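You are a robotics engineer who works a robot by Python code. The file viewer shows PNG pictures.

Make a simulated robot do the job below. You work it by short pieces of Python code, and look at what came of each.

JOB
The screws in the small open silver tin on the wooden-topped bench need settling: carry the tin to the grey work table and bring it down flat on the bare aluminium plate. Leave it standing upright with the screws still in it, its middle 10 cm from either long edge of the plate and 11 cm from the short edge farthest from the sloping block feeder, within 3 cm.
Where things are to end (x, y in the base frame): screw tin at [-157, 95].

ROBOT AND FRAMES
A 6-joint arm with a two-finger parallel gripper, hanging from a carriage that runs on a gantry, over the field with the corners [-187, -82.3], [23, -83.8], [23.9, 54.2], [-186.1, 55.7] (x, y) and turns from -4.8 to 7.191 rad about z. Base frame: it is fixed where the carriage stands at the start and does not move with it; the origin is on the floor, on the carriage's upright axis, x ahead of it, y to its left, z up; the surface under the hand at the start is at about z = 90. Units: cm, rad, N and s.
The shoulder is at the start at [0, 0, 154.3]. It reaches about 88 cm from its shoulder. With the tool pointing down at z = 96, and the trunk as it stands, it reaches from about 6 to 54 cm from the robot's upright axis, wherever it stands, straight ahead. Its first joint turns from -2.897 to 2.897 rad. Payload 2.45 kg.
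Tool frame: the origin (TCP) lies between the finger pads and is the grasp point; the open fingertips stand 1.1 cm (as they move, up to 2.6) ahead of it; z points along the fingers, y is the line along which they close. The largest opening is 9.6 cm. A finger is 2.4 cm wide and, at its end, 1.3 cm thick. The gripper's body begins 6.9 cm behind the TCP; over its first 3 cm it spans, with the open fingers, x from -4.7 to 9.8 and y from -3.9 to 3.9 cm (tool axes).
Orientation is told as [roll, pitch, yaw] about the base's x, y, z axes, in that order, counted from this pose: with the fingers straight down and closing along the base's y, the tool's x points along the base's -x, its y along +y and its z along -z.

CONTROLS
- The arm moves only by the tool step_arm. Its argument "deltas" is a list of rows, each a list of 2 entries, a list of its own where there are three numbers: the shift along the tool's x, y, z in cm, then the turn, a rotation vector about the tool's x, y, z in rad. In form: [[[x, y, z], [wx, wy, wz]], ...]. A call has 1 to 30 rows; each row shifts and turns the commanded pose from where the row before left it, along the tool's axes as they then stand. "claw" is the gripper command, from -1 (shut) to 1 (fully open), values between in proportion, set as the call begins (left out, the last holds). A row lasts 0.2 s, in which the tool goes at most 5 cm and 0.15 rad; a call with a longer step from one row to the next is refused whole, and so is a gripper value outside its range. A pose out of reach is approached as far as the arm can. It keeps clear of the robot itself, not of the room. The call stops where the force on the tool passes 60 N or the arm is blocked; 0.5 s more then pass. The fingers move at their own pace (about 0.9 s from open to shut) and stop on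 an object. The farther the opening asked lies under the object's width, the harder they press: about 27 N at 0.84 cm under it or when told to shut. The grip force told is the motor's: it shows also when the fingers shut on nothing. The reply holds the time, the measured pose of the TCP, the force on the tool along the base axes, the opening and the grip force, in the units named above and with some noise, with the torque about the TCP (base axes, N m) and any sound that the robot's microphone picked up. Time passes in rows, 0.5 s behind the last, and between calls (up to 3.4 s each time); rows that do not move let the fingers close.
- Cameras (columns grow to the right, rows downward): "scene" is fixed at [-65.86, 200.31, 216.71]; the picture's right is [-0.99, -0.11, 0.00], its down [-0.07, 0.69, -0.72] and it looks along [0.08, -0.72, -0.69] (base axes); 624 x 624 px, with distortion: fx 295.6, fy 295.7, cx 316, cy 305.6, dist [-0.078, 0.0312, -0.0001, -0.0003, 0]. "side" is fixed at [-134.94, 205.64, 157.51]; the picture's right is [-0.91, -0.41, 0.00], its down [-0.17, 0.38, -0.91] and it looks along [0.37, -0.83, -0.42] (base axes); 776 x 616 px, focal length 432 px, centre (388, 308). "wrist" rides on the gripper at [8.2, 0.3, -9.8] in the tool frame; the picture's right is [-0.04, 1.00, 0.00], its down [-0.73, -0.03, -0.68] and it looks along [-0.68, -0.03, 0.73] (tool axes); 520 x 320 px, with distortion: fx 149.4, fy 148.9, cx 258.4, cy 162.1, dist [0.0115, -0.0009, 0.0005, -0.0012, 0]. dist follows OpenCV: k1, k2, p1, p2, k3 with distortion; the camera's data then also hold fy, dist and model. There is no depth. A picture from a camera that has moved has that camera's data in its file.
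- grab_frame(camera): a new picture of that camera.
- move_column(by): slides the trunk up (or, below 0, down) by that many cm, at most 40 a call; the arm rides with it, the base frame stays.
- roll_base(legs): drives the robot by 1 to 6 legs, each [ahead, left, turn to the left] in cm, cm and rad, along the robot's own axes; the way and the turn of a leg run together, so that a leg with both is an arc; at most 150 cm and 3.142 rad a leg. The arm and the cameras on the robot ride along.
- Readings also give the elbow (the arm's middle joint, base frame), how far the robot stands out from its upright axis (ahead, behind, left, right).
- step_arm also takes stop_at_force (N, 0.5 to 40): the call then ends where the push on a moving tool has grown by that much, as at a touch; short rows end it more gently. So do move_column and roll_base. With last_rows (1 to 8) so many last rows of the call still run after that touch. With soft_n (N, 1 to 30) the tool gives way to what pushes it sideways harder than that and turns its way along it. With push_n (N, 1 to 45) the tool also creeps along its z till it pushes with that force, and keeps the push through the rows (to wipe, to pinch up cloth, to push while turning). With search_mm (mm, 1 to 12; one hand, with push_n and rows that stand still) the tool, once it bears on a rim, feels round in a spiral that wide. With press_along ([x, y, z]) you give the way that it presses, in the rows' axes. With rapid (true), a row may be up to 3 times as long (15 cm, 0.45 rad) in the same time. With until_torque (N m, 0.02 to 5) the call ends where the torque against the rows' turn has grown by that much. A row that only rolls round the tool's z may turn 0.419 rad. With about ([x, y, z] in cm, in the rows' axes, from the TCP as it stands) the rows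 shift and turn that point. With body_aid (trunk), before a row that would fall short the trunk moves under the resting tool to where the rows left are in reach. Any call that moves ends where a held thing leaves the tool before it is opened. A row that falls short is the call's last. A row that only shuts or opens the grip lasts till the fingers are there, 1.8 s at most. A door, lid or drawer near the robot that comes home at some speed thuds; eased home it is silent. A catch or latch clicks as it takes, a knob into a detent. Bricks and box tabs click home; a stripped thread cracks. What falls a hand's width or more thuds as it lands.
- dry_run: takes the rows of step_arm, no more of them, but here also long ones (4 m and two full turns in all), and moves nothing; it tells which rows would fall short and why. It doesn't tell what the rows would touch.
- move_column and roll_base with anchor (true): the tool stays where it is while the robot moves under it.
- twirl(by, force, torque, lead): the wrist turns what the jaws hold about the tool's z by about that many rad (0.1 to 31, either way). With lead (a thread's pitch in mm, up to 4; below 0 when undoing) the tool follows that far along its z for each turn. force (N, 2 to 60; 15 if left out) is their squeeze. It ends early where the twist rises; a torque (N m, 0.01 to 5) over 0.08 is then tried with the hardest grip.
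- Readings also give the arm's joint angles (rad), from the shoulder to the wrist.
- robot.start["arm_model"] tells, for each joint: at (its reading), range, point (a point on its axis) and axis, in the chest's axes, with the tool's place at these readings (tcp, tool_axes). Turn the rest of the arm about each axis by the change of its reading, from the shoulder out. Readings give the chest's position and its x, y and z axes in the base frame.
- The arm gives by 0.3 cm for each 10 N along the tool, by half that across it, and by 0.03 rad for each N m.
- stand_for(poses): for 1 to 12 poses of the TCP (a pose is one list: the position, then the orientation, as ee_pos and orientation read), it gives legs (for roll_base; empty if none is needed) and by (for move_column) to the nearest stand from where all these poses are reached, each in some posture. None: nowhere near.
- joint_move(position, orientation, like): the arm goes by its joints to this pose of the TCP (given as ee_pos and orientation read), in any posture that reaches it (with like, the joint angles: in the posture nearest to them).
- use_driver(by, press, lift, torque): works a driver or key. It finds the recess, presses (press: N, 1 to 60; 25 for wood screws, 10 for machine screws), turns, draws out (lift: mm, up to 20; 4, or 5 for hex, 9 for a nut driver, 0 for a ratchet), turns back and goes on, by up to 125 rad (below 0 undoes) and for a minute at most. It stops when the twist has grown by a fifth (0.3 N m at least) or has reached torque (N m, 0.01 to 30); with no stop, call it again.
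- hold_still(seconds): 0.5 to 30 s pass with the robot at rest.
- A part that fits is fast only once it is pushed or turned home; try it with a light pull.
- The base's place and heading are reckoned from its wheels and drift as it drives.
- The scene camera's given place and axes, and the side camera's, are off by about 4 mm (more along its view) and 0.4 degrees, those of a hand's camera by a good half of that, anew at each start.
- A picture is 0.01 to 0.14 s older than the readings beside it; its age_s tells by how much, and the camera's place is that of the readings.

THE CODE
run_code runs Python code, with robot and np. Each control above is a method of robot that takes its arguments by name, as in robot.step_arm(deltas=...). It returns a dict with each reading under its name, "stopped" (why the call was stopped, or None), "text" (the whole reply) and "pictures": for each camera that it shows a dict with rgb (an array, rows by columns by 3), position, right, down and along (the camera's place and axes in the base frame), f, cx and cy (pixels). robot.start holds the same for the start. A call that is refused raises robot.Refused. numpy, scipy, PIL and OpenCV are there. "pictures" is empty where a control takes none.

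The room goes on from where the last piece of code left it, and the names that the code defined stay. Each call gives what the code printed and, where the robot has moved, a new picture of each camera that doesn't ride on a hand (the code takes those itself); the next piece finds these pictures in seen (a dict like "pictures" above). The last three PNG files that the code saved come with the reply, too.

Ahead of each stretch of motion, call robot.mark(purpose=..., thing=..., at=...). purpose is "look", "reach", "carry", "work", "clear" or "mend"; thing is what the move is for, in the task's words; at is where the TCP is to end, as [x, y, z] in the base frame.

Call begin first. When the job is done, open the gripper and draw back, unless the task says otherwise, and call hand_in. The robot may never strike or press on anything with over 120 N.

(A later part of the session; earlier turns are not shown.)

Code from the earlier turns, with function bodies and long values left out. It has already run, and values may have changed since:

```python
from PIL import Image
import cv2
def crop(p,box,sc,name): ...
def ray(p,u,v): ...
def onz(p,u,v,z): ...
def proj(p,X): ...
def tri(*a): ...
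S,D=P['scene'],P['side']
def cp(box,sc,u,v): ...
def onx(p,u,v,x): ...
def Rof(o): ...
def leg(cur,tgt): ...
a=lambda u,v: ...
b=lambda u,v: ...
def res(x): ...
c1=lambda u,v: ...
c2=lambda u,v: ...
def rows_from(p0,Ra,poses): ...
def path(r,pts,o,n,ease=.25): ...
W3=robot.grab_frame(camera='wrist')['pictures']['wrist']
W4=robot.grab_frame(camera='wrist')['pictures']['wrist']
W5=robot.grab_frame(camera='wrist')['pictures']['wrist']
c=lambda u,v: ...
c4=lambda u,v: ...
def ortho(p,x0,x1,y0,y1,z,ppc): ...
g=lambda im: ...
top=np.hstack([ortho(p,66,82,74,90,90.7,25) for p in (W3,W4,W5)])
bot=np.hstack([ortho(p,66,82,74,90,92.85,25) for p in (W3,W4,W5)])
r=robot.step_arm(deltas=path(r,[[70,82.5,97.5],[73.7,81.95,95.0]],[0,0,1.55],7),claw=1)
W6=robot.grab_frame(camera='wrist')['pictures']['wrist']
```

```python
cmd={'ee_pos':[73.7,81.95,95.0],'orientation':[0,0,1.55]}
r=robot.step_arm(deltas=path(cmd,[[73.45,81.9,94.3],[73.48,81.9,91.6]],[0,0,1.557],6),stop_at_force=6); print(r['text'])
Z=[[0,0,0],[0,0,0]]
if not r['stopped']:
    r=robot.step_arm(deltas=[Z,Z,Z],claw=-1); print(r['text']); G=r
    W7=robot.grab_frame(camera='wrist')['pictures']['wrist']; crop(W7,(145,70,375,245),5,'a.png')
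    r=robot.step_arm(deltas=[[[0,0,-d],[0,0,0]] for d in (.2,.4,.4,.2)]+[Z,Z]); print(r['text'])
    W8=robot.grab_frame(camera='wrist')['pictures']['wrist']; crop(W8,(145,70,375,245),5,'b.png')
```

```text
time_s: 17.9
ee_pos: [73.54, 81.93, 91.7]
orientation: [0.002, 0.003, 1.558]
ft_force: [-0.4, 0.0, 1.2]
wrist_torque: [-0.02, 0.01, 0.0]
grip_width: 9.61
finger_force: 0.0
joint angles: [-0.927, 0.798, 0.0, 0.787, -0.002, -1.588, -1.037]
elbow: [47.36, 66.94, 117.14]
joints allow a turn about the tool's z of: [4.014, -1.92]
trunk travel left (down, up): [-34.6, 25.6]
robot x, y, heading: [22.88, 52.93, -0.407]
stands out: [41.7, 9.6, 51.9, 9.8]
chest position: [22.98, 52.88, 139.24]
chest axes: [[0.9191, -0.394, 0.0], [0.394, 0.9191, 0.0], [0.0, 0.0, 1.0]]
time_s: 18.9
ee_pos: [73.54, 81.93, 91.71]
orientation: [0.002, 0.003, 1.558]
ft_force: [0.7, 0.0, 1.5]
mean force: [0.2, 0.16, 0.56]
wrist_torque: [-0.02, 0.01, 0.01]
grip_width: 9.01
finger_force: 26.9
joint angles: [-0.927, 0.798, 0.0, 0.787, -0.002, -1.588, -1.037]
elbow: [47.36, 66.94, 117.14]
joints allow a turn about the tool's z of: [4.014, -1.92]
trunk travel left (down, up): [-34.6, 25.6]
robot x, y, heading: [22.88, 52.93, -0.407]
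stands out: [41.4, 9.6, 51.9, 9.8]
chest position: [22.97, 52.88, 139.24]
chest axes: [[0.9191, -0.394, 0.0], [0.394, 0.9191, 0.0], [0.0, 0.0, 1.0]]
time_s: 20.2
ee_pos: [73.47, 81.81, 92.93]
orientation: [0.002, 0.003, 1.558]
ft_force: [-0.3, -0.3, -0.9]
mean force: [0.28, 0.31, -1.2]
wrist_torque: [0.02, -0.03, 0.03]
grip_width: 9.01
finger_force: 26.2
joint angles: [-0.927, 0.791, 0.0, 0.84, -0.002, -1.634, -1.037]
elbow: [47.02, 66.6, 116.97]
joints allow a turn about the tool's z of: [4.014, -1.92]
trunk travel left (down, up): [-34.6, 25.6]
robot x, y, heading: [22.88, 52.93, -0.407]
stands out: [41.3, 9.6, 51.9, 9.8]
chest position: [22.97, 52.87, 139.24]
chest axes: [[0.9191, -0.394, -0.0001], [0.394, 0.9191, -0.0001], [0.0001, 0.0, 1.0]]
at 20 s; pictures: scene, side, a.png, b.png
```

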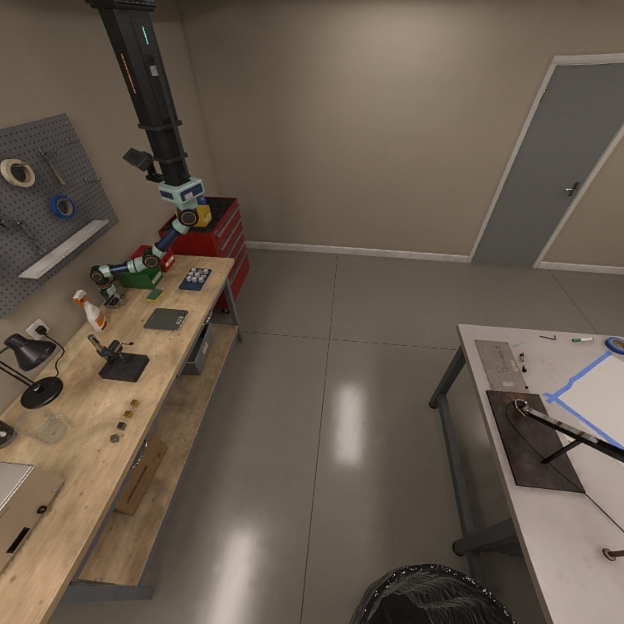

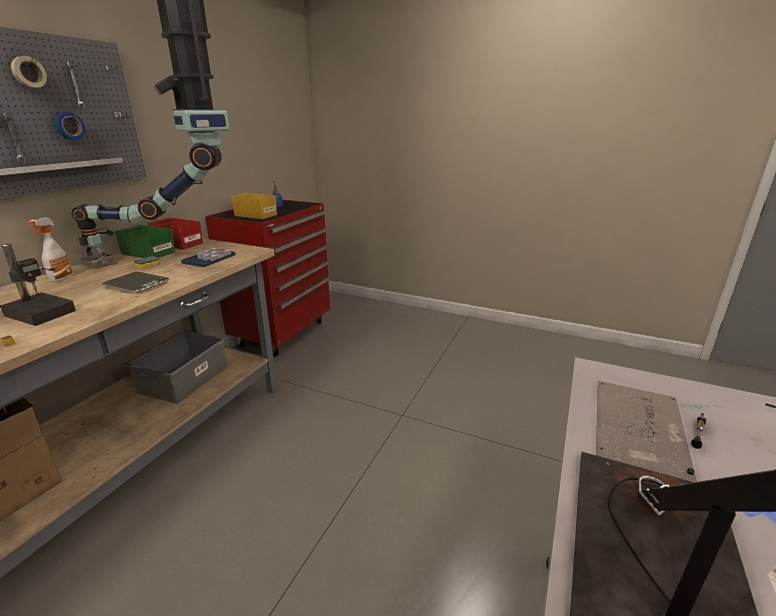

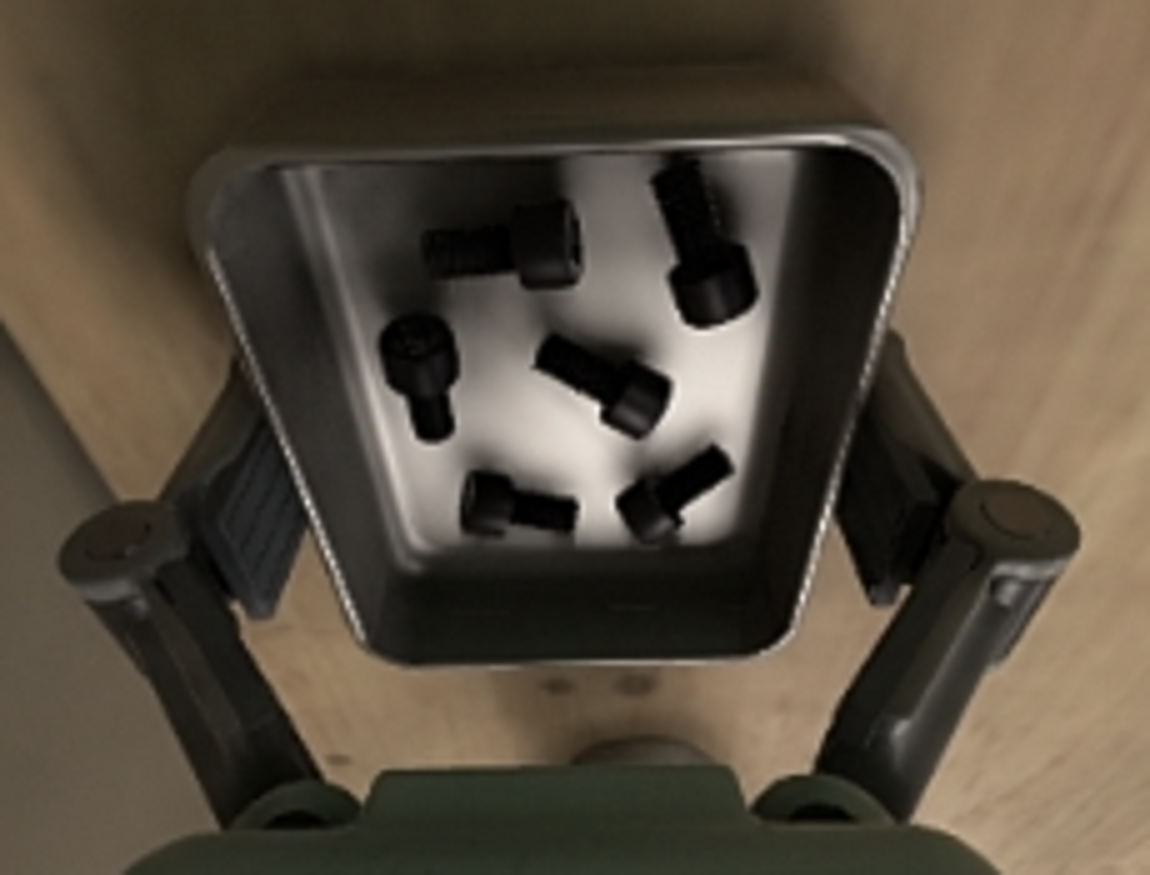

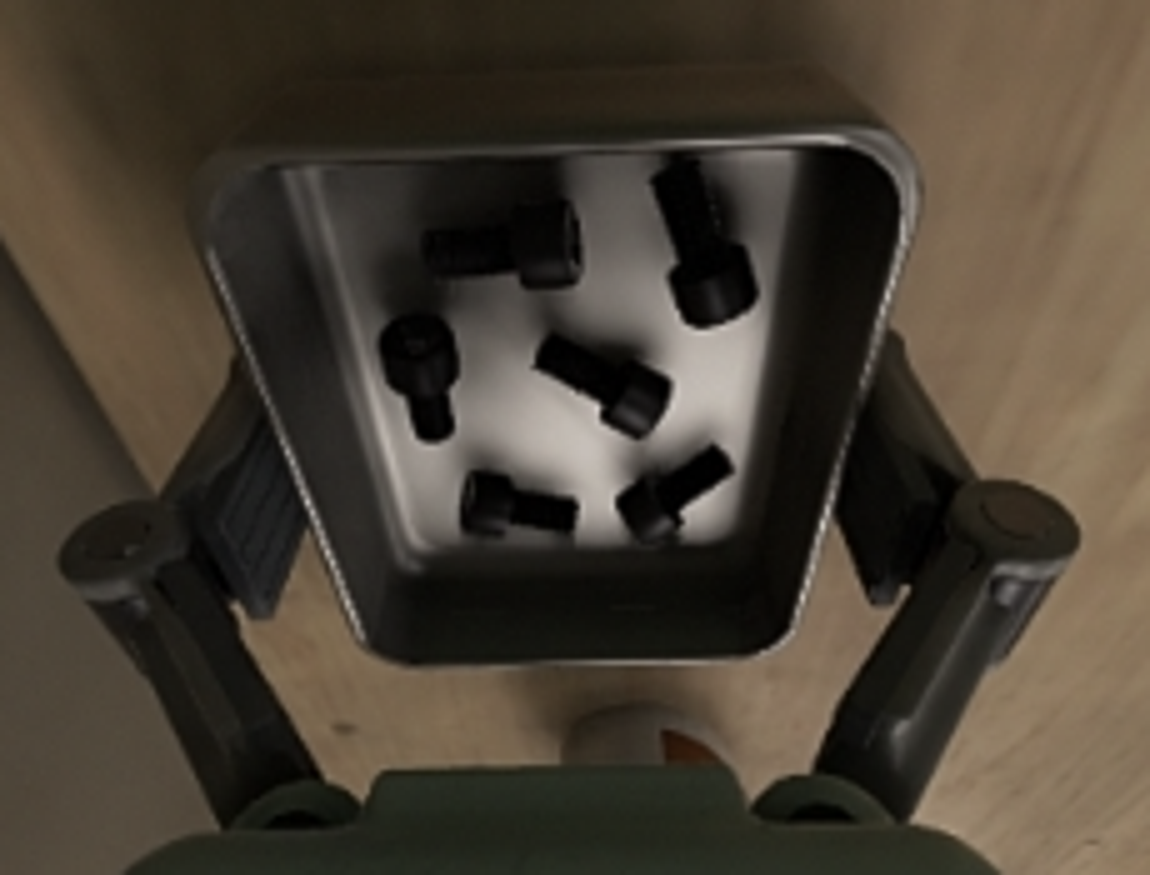

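```python
robot.mark(purpose='carry',thing='screw tin',at=[-157,95,86.5])
cmd={'ee_pos':[73.48,81.9,92.8],'orientation':[0,0,1.557]}
rows=path(cmd,[[73.48,81.9,98],[63,81,98],[58,91.4,97.6]],[0,0,1.557],15)
r=robot.step_arm(deltas=rows); print(r['text'])
W9=robot.grab_frame(camera='wrist')['pictures']['wrist']; crop(W9,(0,0,520,320),2,'w.png'); crop(W9,(145,70,375,245),5,'b.png')
```

```text
time_s: 23.6
ee_pos: [57.92, 91.29, 97.6]
orientation: [0.002, -0.001, 1.557]
ft_force: [0.5, 0.0, -0.9]
wrist_torque: [-0.02, -0.01, 0.01]
grip_width: 9.01
finger_force: 26.2
joint angles: [-1.236, 0.579, 0.0, 1.382, 0.002, -1.962, -0.726]
elbow: [38.21, 69.52, 111.57]
joints allow a turn about the tool's z of: [3.665, -2.269]
trunk travel left (down, up): [-34.6, 25.6]
robot x, y, heading: [22.88, 52.93, -0.407]
stands out: [33.0, 9.4, 54.0, 9.4]
chest position: [22.97, 52.87, 139.24]
chest axes: [[0.9191, -0.394, 0.0], [0.394, 0.9191, -0.0001], [0.0001, 0.0, 1.0]]
at 24 s; pictures: scene, side, w.png, b.png
```

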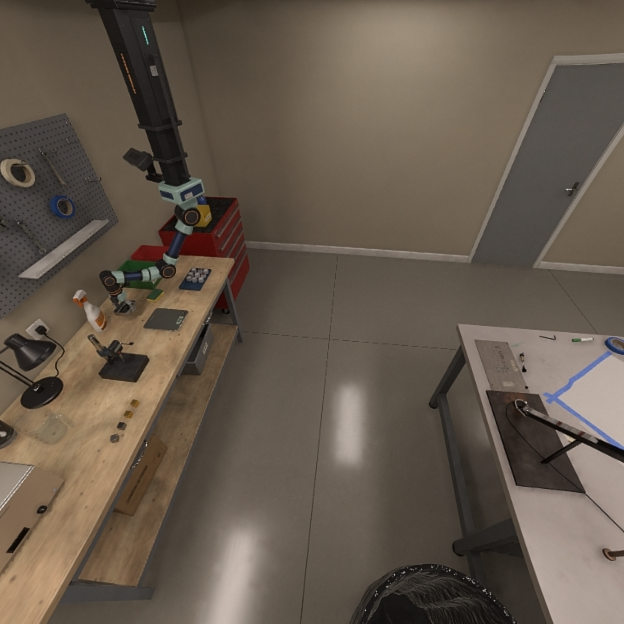

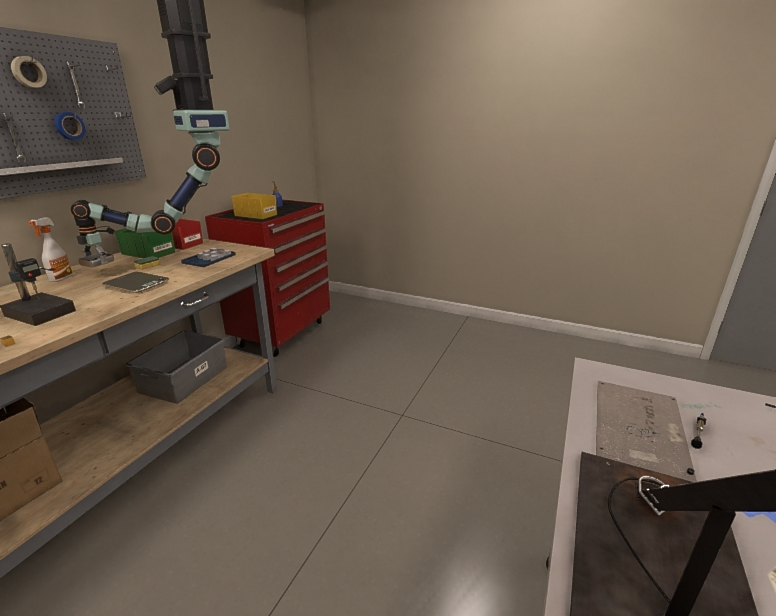

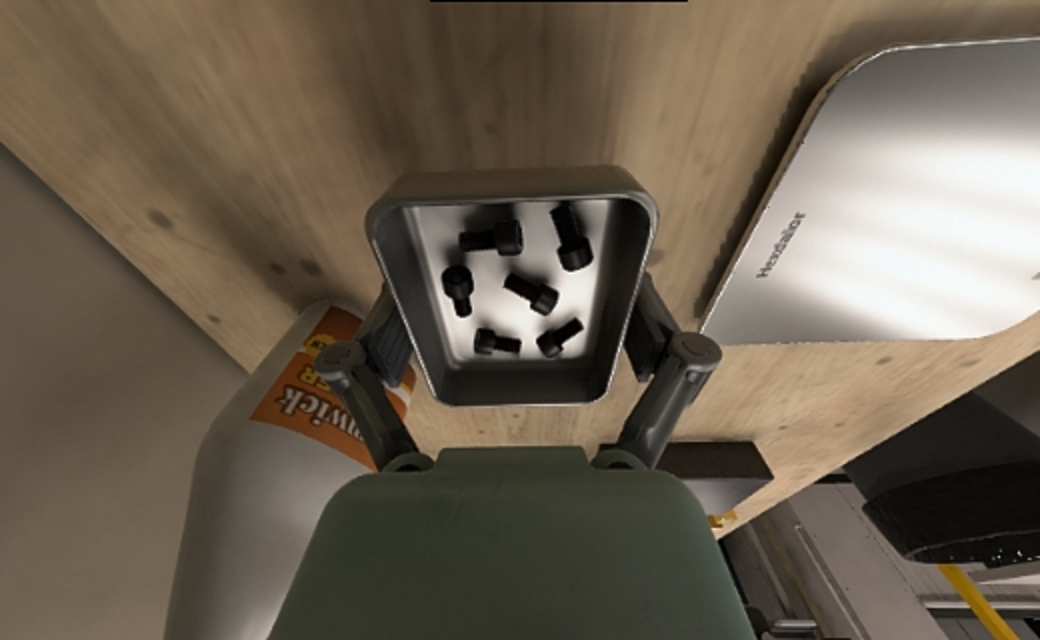

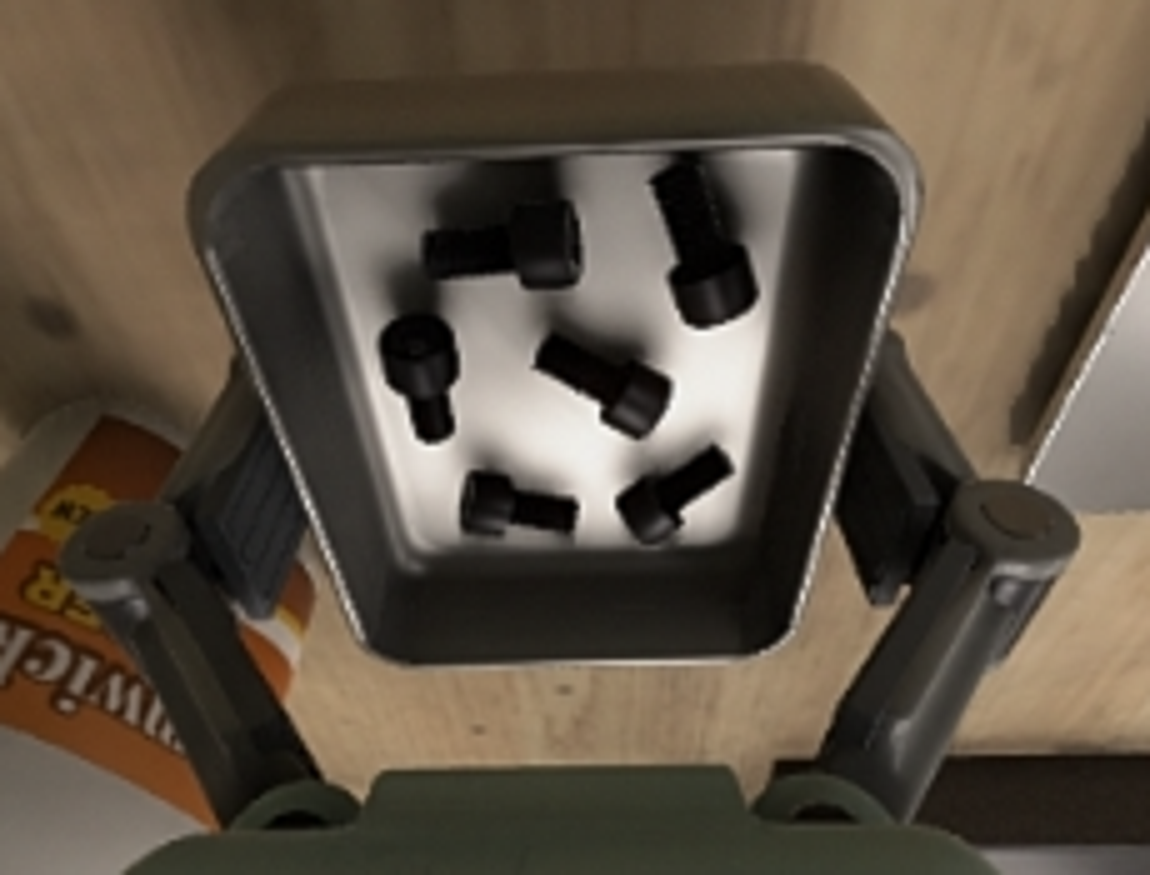

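```python
L=np.array(leg(r['robot x, y, heading'],[-184,50,-.407]))/2
print(L)
r=robot.roll_base(legs=[L.tolist(),L.tolist()]); print(r['text'])
W10=robot.grab_frame(camera='wrist')['pictures']['wrist']; crop(W10,(0,0,520,320),2,'w.png')
```

```text
[-94.41  -42.293   0.   ]
time_s: 33.9
ee_pos: [-148.92, 86.87, 97.83]
orientation: [-0.001, -0.001, 1.57]
ft_force: [0.7, -0.9, -1.1]
wrist_torque: [0.0, 0.0, -0.02]
grip_width: 9.01
finger_force: 26.6
joint angles: [-1.236, 0.579, 0.0, 1.382, 0.002, -1.962, -0.726]
elbow: [-168.44, 64.96, 111.45]
trunk travel left (down, up): [-34.6, 25.6]
robot x, y, heading: [-183.41, 48.04, -0.393]
stands out: [33.0, 9.4, 54.0, 9.4]
chest position: [-183.44, 47.98, 139.19]
chest axes: [[0.9242, -0.3818, 0.0001], [0.3818, 0.9242, 0.0], [-0.0001, 0.0001, 1.0]]
at 34 s; pictures: scene, side, w.png
```

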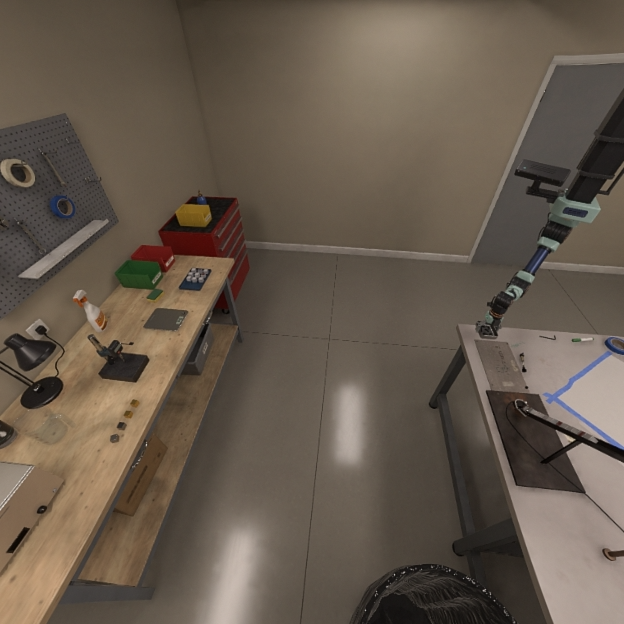

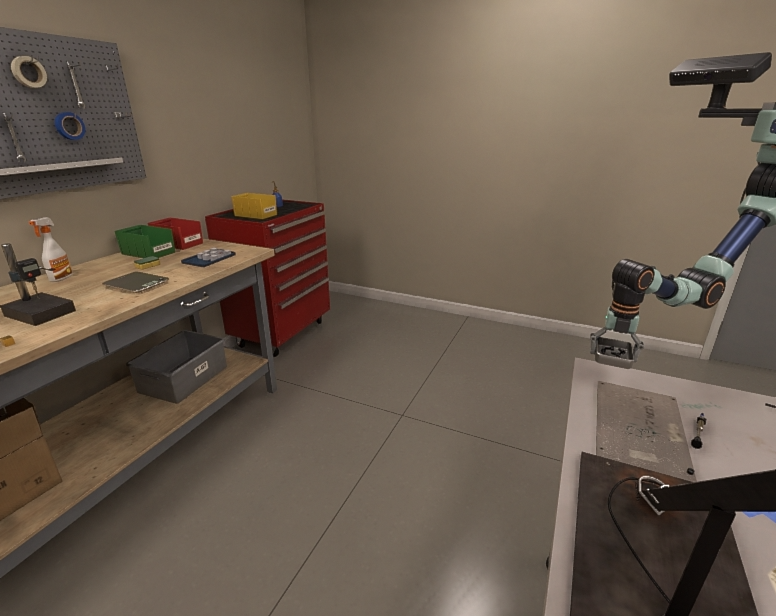

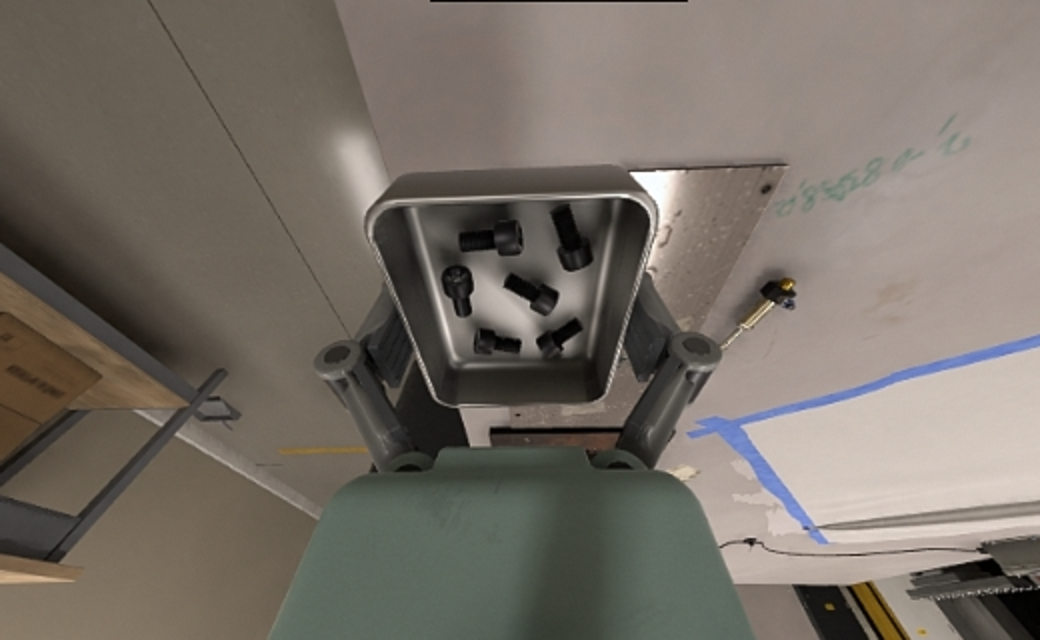

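```python
c=lambda u,v:(W10,u/2-.5,v/2-.5)
for z in (83,84,85,86): print(z,onz(*c(788,165),z),onz(*c(640,171),z),onz(*c(700,318),z),onz(*c(511,412),z),'holes',onz(*c(767,189),z),onz(*c(518,414),z))
a=lambda u,v:(S,*cp((450,310),5,u,v)); b=lambda u,v:(D,*cp((560,340),5,u,v))
print(tri(a(291,161),b(580,287),c(788,165)),tri(b(208,542),c(518,414)),tri(b(568,295),c(767,189)))
S2,D2=seen['scene'],seen['side']
e=np.array(r['ee_pos']); rim=[e+[sx*4.45,sy*5.4,1.2] for sx in(-1,1) for sy in(-1,1)]
from PIL import ImageDraw
def over(p,box,sc,pts,name):
    crop(p,box,sc,name); im=Image.open(name); d=ImageDraw.Draw(im)
    for u,v in proj(p,pts):
        x,y=(u+.5-box[0])*sc,(v+.5-box[1])*sc; d.ellipse([x-4,y-4,x+4,y+4],outline='red',width=2)
    im.save(name)
over(S2,(460,305,540,400),10,rim,'a.png'); over(D2,(575,320,705,480),6,rim,'b.png'); crop(W10,(230,70,410,240),6,'c.png')
```

```text
83 [-168.952   86.008   83.   ] [-158.104   85.916   83.   ] [-168.153  101.158   83.   ] [-146.489  119.415   83.   ] holes [-168.308   87.679   83.   ] [-147.532  120.039   83.   ]
84 [-168.14   85.71   84.  ] [-157.736   85.622   84.   ] [-167.374  100.241   84.   ] [-146.597  117.749   84.   ] holes [-167.522   87.314   84.   ] [-147.597  118.348   84.   ]
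85 [-167.327   85.413   85.   ] [-157.368   85.329   85.   ] [-166.594   99.323   85.   ] [-146.705  116.084   85.   ] holes [-166.737   86.948   85.   ] [-147.662  116.658   85.   ]
86 [-166.515   85.116   86.   ] [-157.      85.035   86.   ] [-165.815   98.406   86.   ] [-146.812  114.419   86.   ] holes [-165.951   86.582   86.   ] [-147.727  114.967   86.   ]
(array([-166.11,   84.66,   86.3 ]), [0.97, 0.77, 0.36]) (array([-148.02,  114.6 ,   86.25]), [0.28, 0.28]) (array([-165.87,   86.44,   86.45]), [0.21, 0.21])
at 34 s; pictures: a.png, b.png, c.png
```

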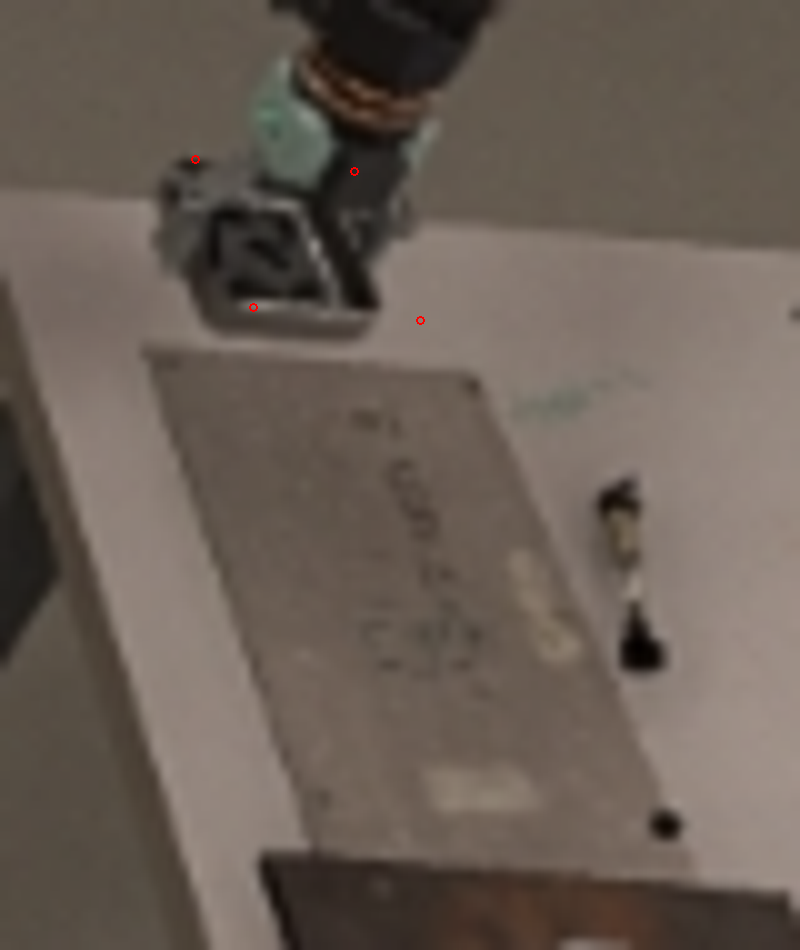

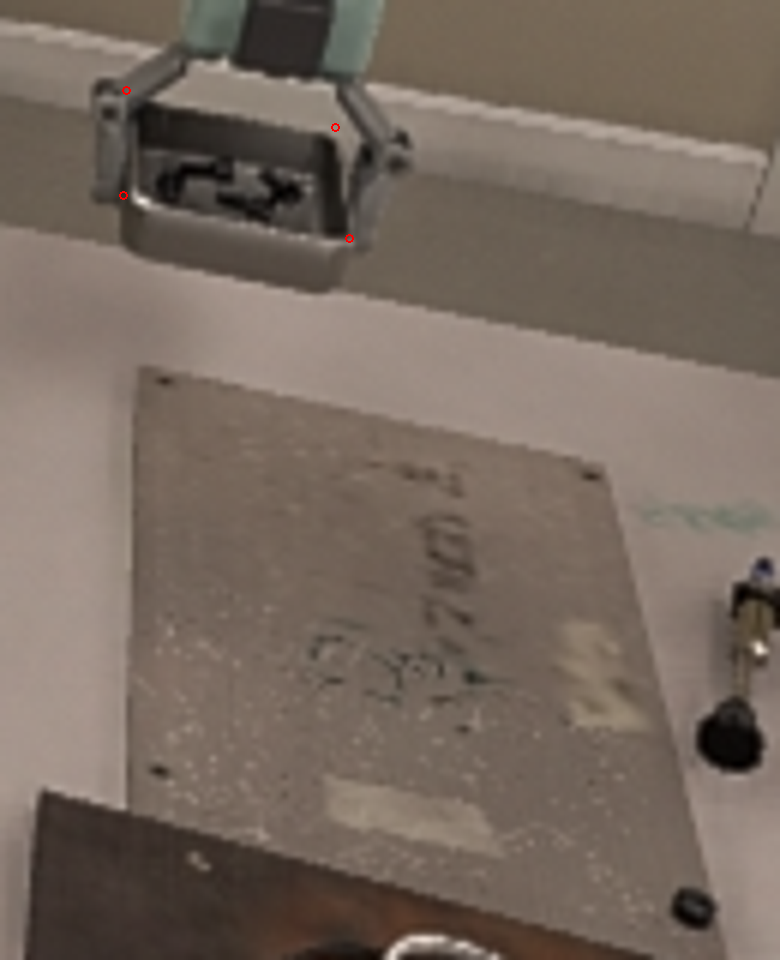

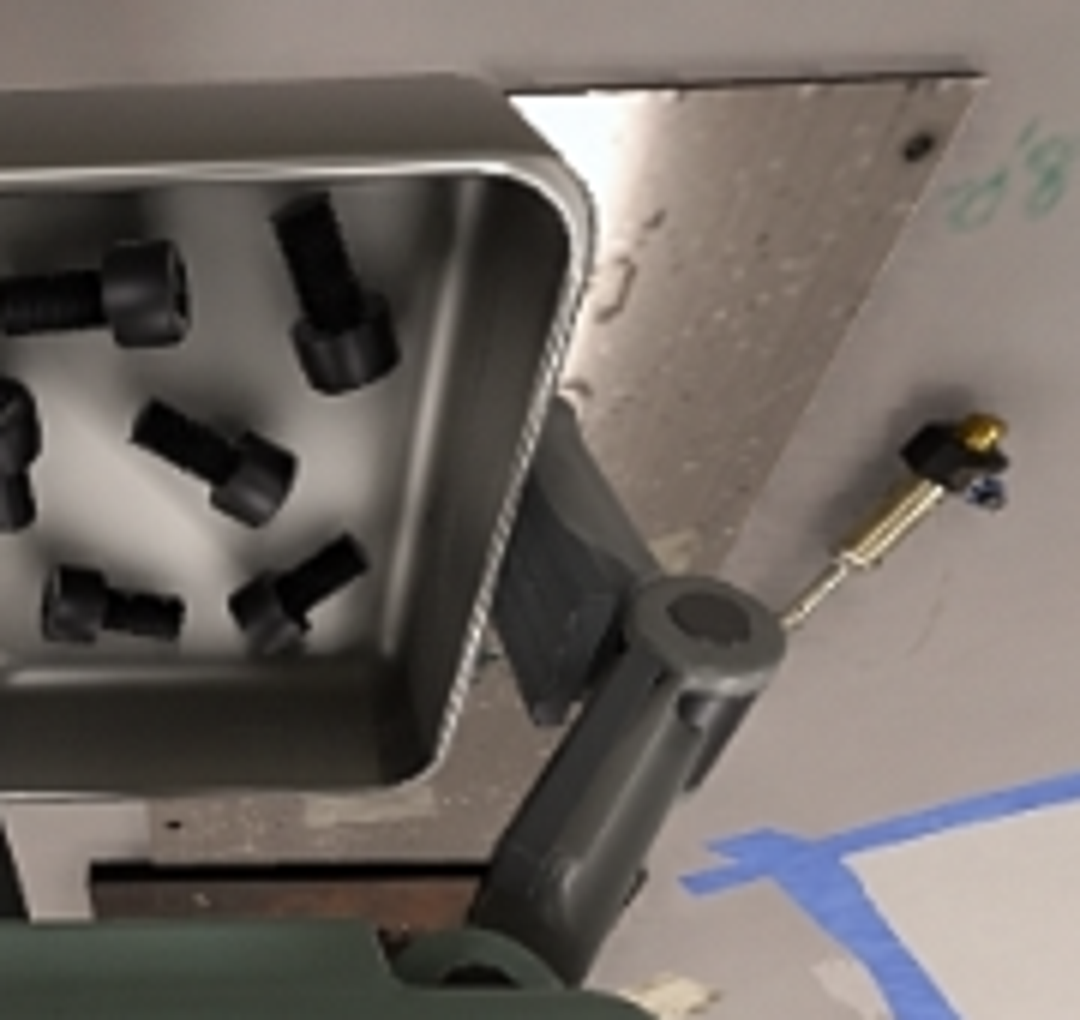

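```python
robot.mark(purpose='carry',thing='screw tin',at=[-156.7,95.8,87.7])
rows=path(r,[[-155,94,96.5],[-156.7,95.8,92.0]],[0.001,0.002,1.565],10)
d=robot.dry_run(deltas=rows+[[[0,0,6],[0,0,0]]]);print(d['text'])
if 'every row' in d['text']:
    r=robot.step_arm(deltas=rows); print(r['text'])
W11=robot.grab_frame(camera='wrist')['pictures']['wrist']; crop(W11,(0,0,520,320),2,'w.png')
Image.fromarray(np.hstack([ortho(p,-178,-138,78,122,86,15) for p in (W10,W11)])).save('a.png')
```

```text
every row is in reach
time_s: 36.4
ee_pos: [-156.78, 95.87, 91.84]
orientation: [-0.001, -0.001, 1.57]
ft_force: [0.4, 0.4, -1.3]
wrist_torque: [-0.05, -0.02, -0.02]
grip_width: 9.01
finger_force: 26.3
joint angles: [-1.452, 0.641, 0.0, 1.082, 0.002, -1.721, -0.51]
elbow: [-171.92, 69.01, 113.1]
joints allow a turn about the tool's z of: [3.491, -2.443]
trunk travel left (down, up): [-34.6, 25.6]
robot x, y, heading: [-183.44, 48.04, -0.393]
stands out: [33.0, 9.4, 59.3, 9.4]
chest position: [-183.48, 47.98, 139.19]
chest axes: [[0.9242, -0.3818, 0.0], [0.3818, 0.9242, -0.0001], [0.0, 0.0, 1.0]]
at 36 s; pictures: scene, side, w.png, a.png
```

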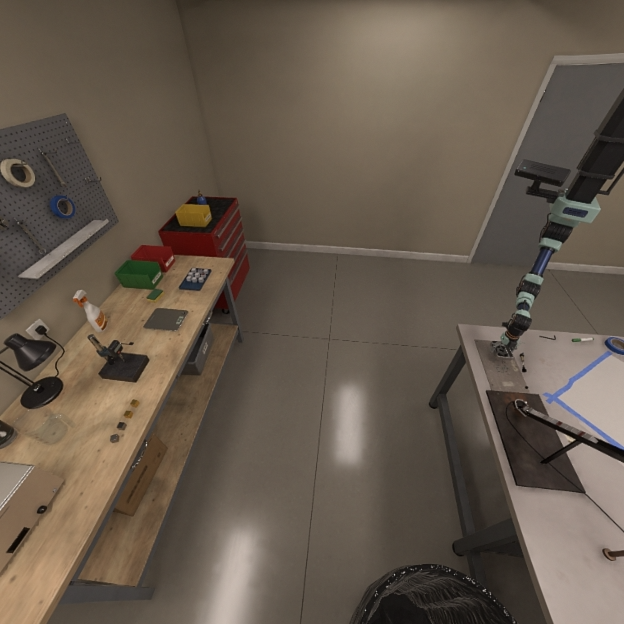

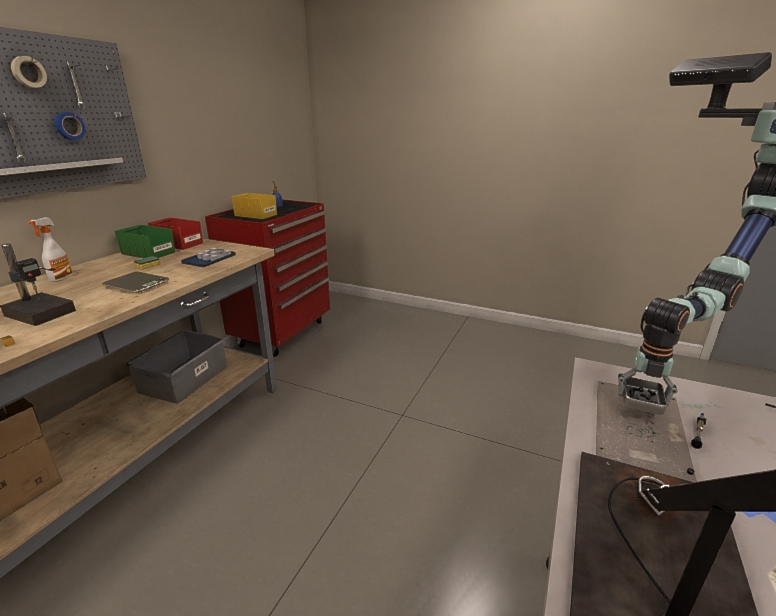

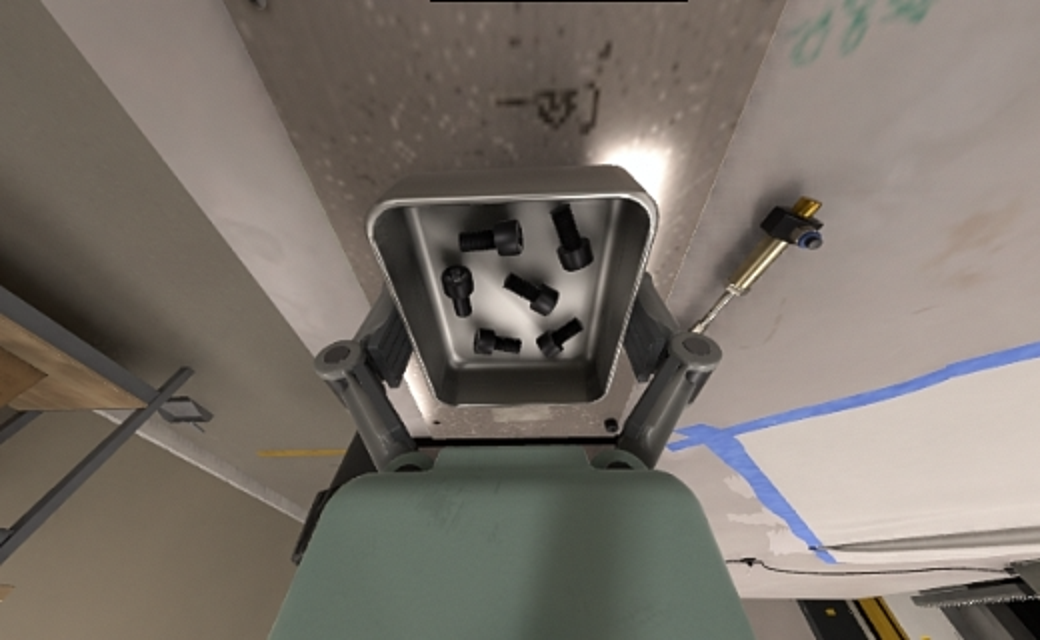

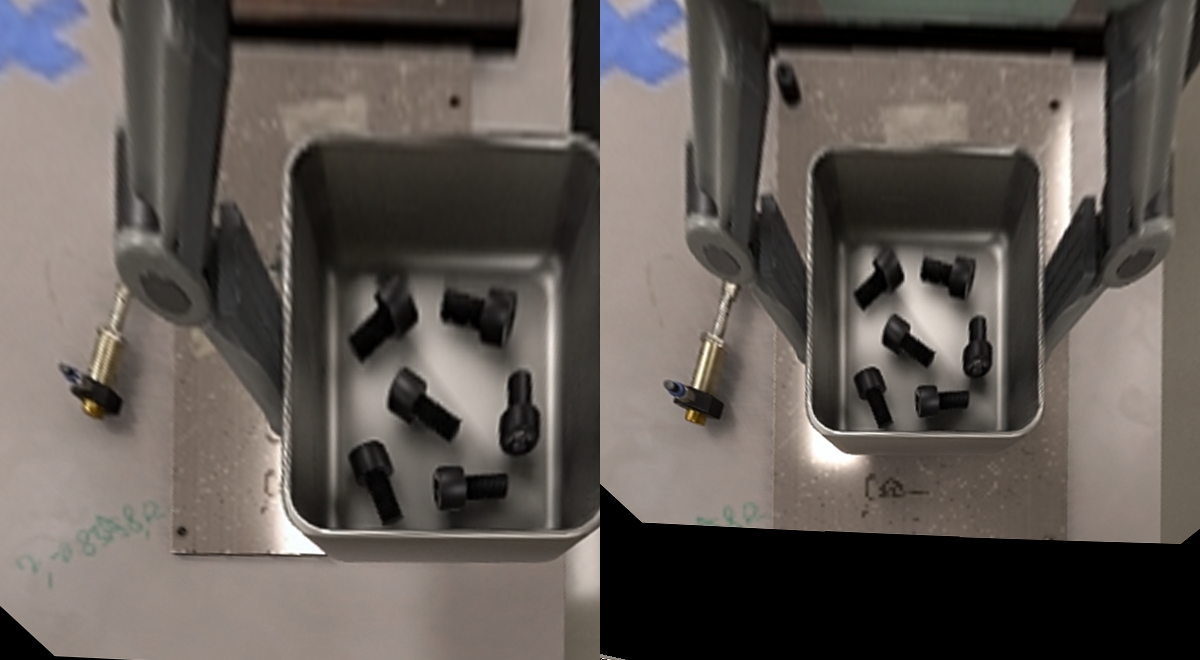

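```python
def ncc(box,z):
    A,B=[cv2.cvtColor(ortho(p,*box,z,12),cv2.COLOR_RGB2GRAY).astype(float) for p in (W10,W11)]
    A,B=[cv2.GaussianBlur(I,(0,0),1.2)-cv2.GaussianBlur(I,(0,0),5) for I in (A,B)]
    return np.corrcoef(A.ravel(),B.ravel())[0,1]
zs=np.arange(84,87.5,.05)
for box in [(-165.7,-159.7,87,90.3),(-150,-146,113.5,117),(-172,-167.5,87.2,89)]:
    v=[ncc(box,z) for z in zs]; print(box,zs[np.argmax(v)],max(v))
c=lambda u,v:(W11,u/2-.5,v/2-.5); c0=lambda u,v:(W10,u/2-.5,v/2-.5)
for z in (85.7,86): print([onz(*c(*q),z)[:2] for q in [(258,75),(352,268),(775,35),(685,258)]],onz(*c0(700,169),z))
c7=lambda u,v:(W11,*cp((145,70),5,u,v))
print([onz(*c7(*q),91.84+1.2)[:2] for q in [(275,430),(858,420),(550,147),(580,663)]])
```

```text
(-165.7, -159.7, 87, 90.3) 86.44999999999986 0.6422916550026243
(-150, -146, 113.5, 117) 86.24999999999987 0.45243940183305237
(-172, -167.5, 87.2, 89) 86.14999999999988 0.96968458910752
[array([-146.631,   87.973]), array([-146.572,   96.953]), array([-166.744,   87.627]), array([-166.619,   97.093])] [-161.07   85.18   85.7 ]
[array([-146.829,   87.964]), array([-146.771,   96.774]), array([-166.56 ,   87.624]), array([-166.437,   96.911])] [-160.905   85.091   86.   ]
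[array([-152.41 ,   94.486]), array([-160.977,   94.654]), array([-156.708,   90.553]), array([-156.707,  100.957])]
at 36 s; pictures: none, as the robot has not moved
```

```python
robot.mark(purpose='carry',thing='screw tin',at=[-156.75,95.85,88.0])
r=robot.step_arm(deltas=[[[0,0,1.7],[0,0,0]],[[0,0,2.45],[0,0,0]]]); print(r['text'])
W12=robot.grab_frame(camera='wrist')['pictures']['wrist']; crop(W12,(0,0,520,320),2,'w.png')
```

```text
time_s: 37.3
ee_pos: [-156.71, 95.88, 88.09]
orientation: [0.005, 0.004, 1.564]
ft_force: [-2.2, -2.2, 10.3]
wrist_torque: [-0.19, 0.1, 0.02]
grip_width: 9.01
finger_force: 26.9
joint angles: [-1.454, 0.656, 0.0, 0.932, 0.002, -1.593, -0.499]
elbow: [-171.41, 69.48, 113.32]
joints allow a turn about the tool's z of: [3.491, -2.443]
trunk travel left (down, up): [-34.6, 25.6]
robot x, y, heading: [-183.44, 48.03, -0.393]
stands out: [33.0, 9.4, 59.5, 9.4]
chest position: [-183.48, 47.99, 139.22]
chest axes: [[0.9242, -0.3818, 0.0], [0.3818, 0.9242, 0.0], [0.0, 0.0, 1.0]]
at 37 s; pictures: scene, side, w.png
```

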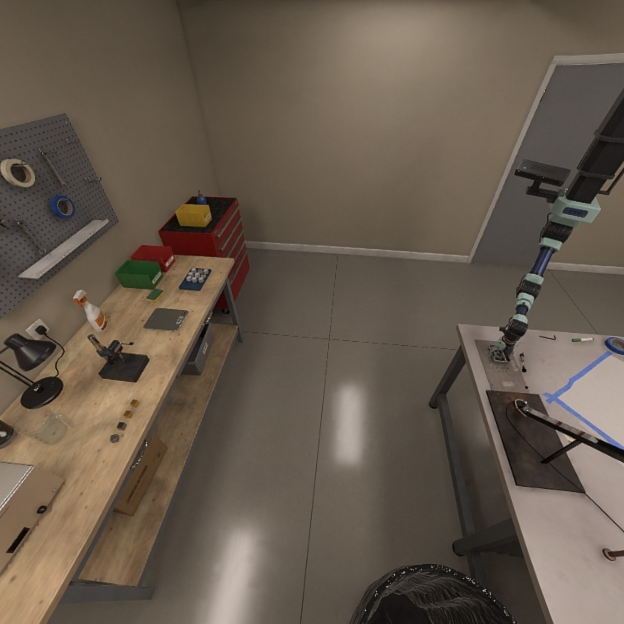

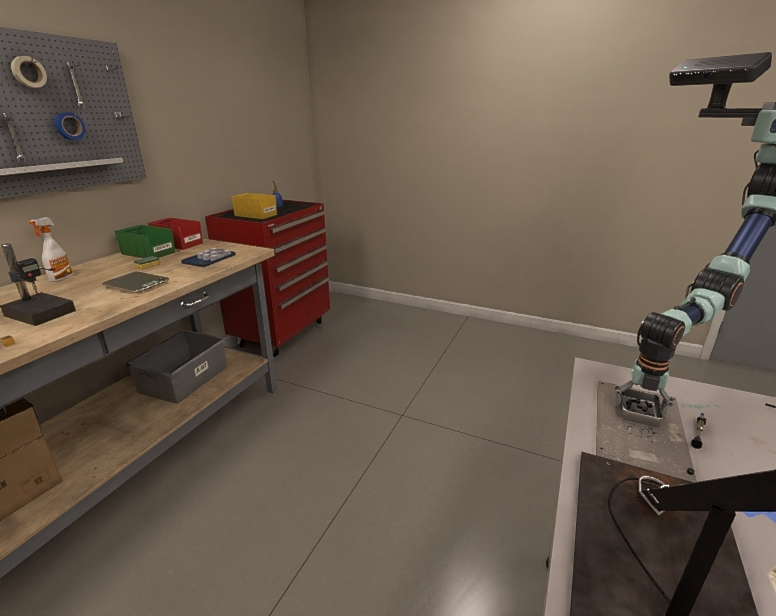

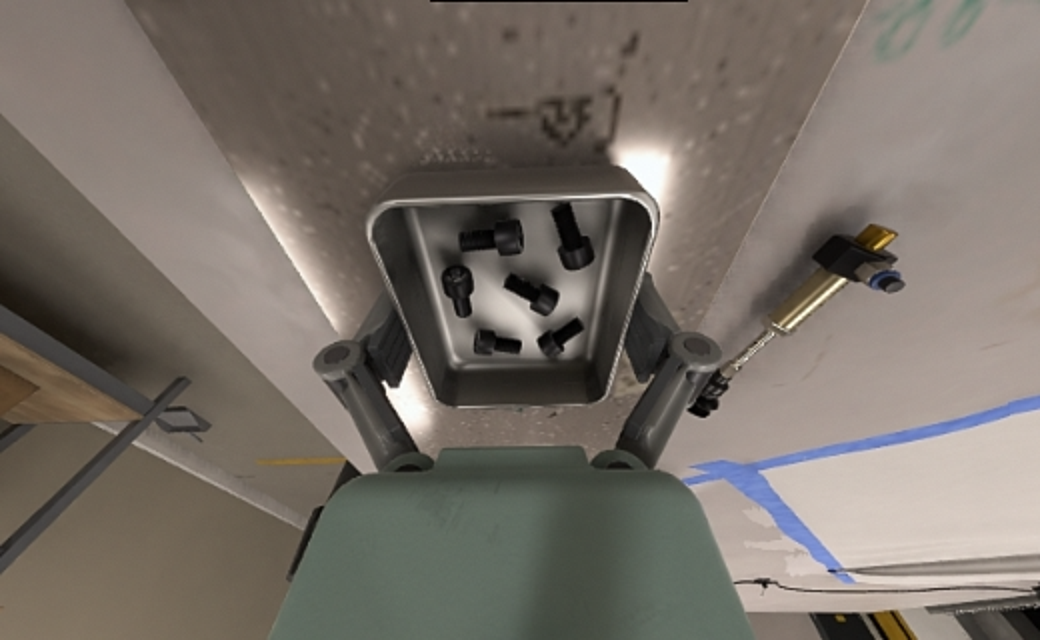

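```python
robot.mark(purpose='clear',thing='screw tin',at=[-156.7,95.9,103])
r=robot.step_arm(deltas=[[[0,0,-.25],[0,0,0]],Z],claw=1); print(r['text'])
if r['grip_width']>9.5:
    r=robot.move_column(by=15); print(r['text'])
W13=robot.grab_frame(camera='wrist')['pictures']['wrist']; crop(W13,(0,0,520,320),2,'w.png')
D3=robot.grab_frame(camera='side')['pictures']['side']; crop(D3,(580,360,710,490),8,'b.png')
```

```text
time_s: 37.8
ee_pos: [-156.81, 95.74, 88.03]
orientation: [0.005, 0.004, 1.563]
ft_force: [0.4, 0.2, 0.4]
wrist_torque: [0.01, 0.02, 0.0]
grip_width: 9.61
finger_force: 0.1
joint angles: [-1.452, 0.653, 0.0, 0.934, 0.002, -1.592, -0.501]
elbow: [-171.37, 69.09, 113.48]
joints allow a turn about the tool's z of: [3.491, -2.443]
trunk travel left (down, up): [-34.6, 25.6]
robot x, y, heading: [-183.43, 48.04, -0.393]
stands out: [33.0, 9.4, 59.4, 9.4]
chest position: [-183.47, 48.0, 139.17]
chest axes: [[0.9242, -0.3818, 0.0], [0.3818, 0.9242, 0.0], [0.0, 0.0, 1.0]]
time_s: 40.3
ee_pos: [-156.67, 95.89, 103.0]
orientation: [0.005, 0.004, 1.564]
ft_force: [0.0, -0.3, -0.3]
wrist_torque: [0.03, -0.01, 0.0]
grip_width: 9.61
finger_force: 0.1
joint angles: [-1.452, 0.654, 0.0, 0.93, 0.002, -1.59, -0.501]
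elbow: [-171.62, 69.62, 128.52]
trunk travel left (down, up): [-49.6, 10.6]
robot x, y, heading: [-183.44, 48.04, -0.393]
stands out: [33.0, 9.4, 59.4, 9.4]
chest position: [-183.52, 48.1, 154.08]
chest axes: [[0.9242, -0.3818, 0.0], [0.3818, 0.9242, 0.0], [0.0, 0.0, 1.0]]
at 40 s; pictures: scene, side, w.png, b.png
```

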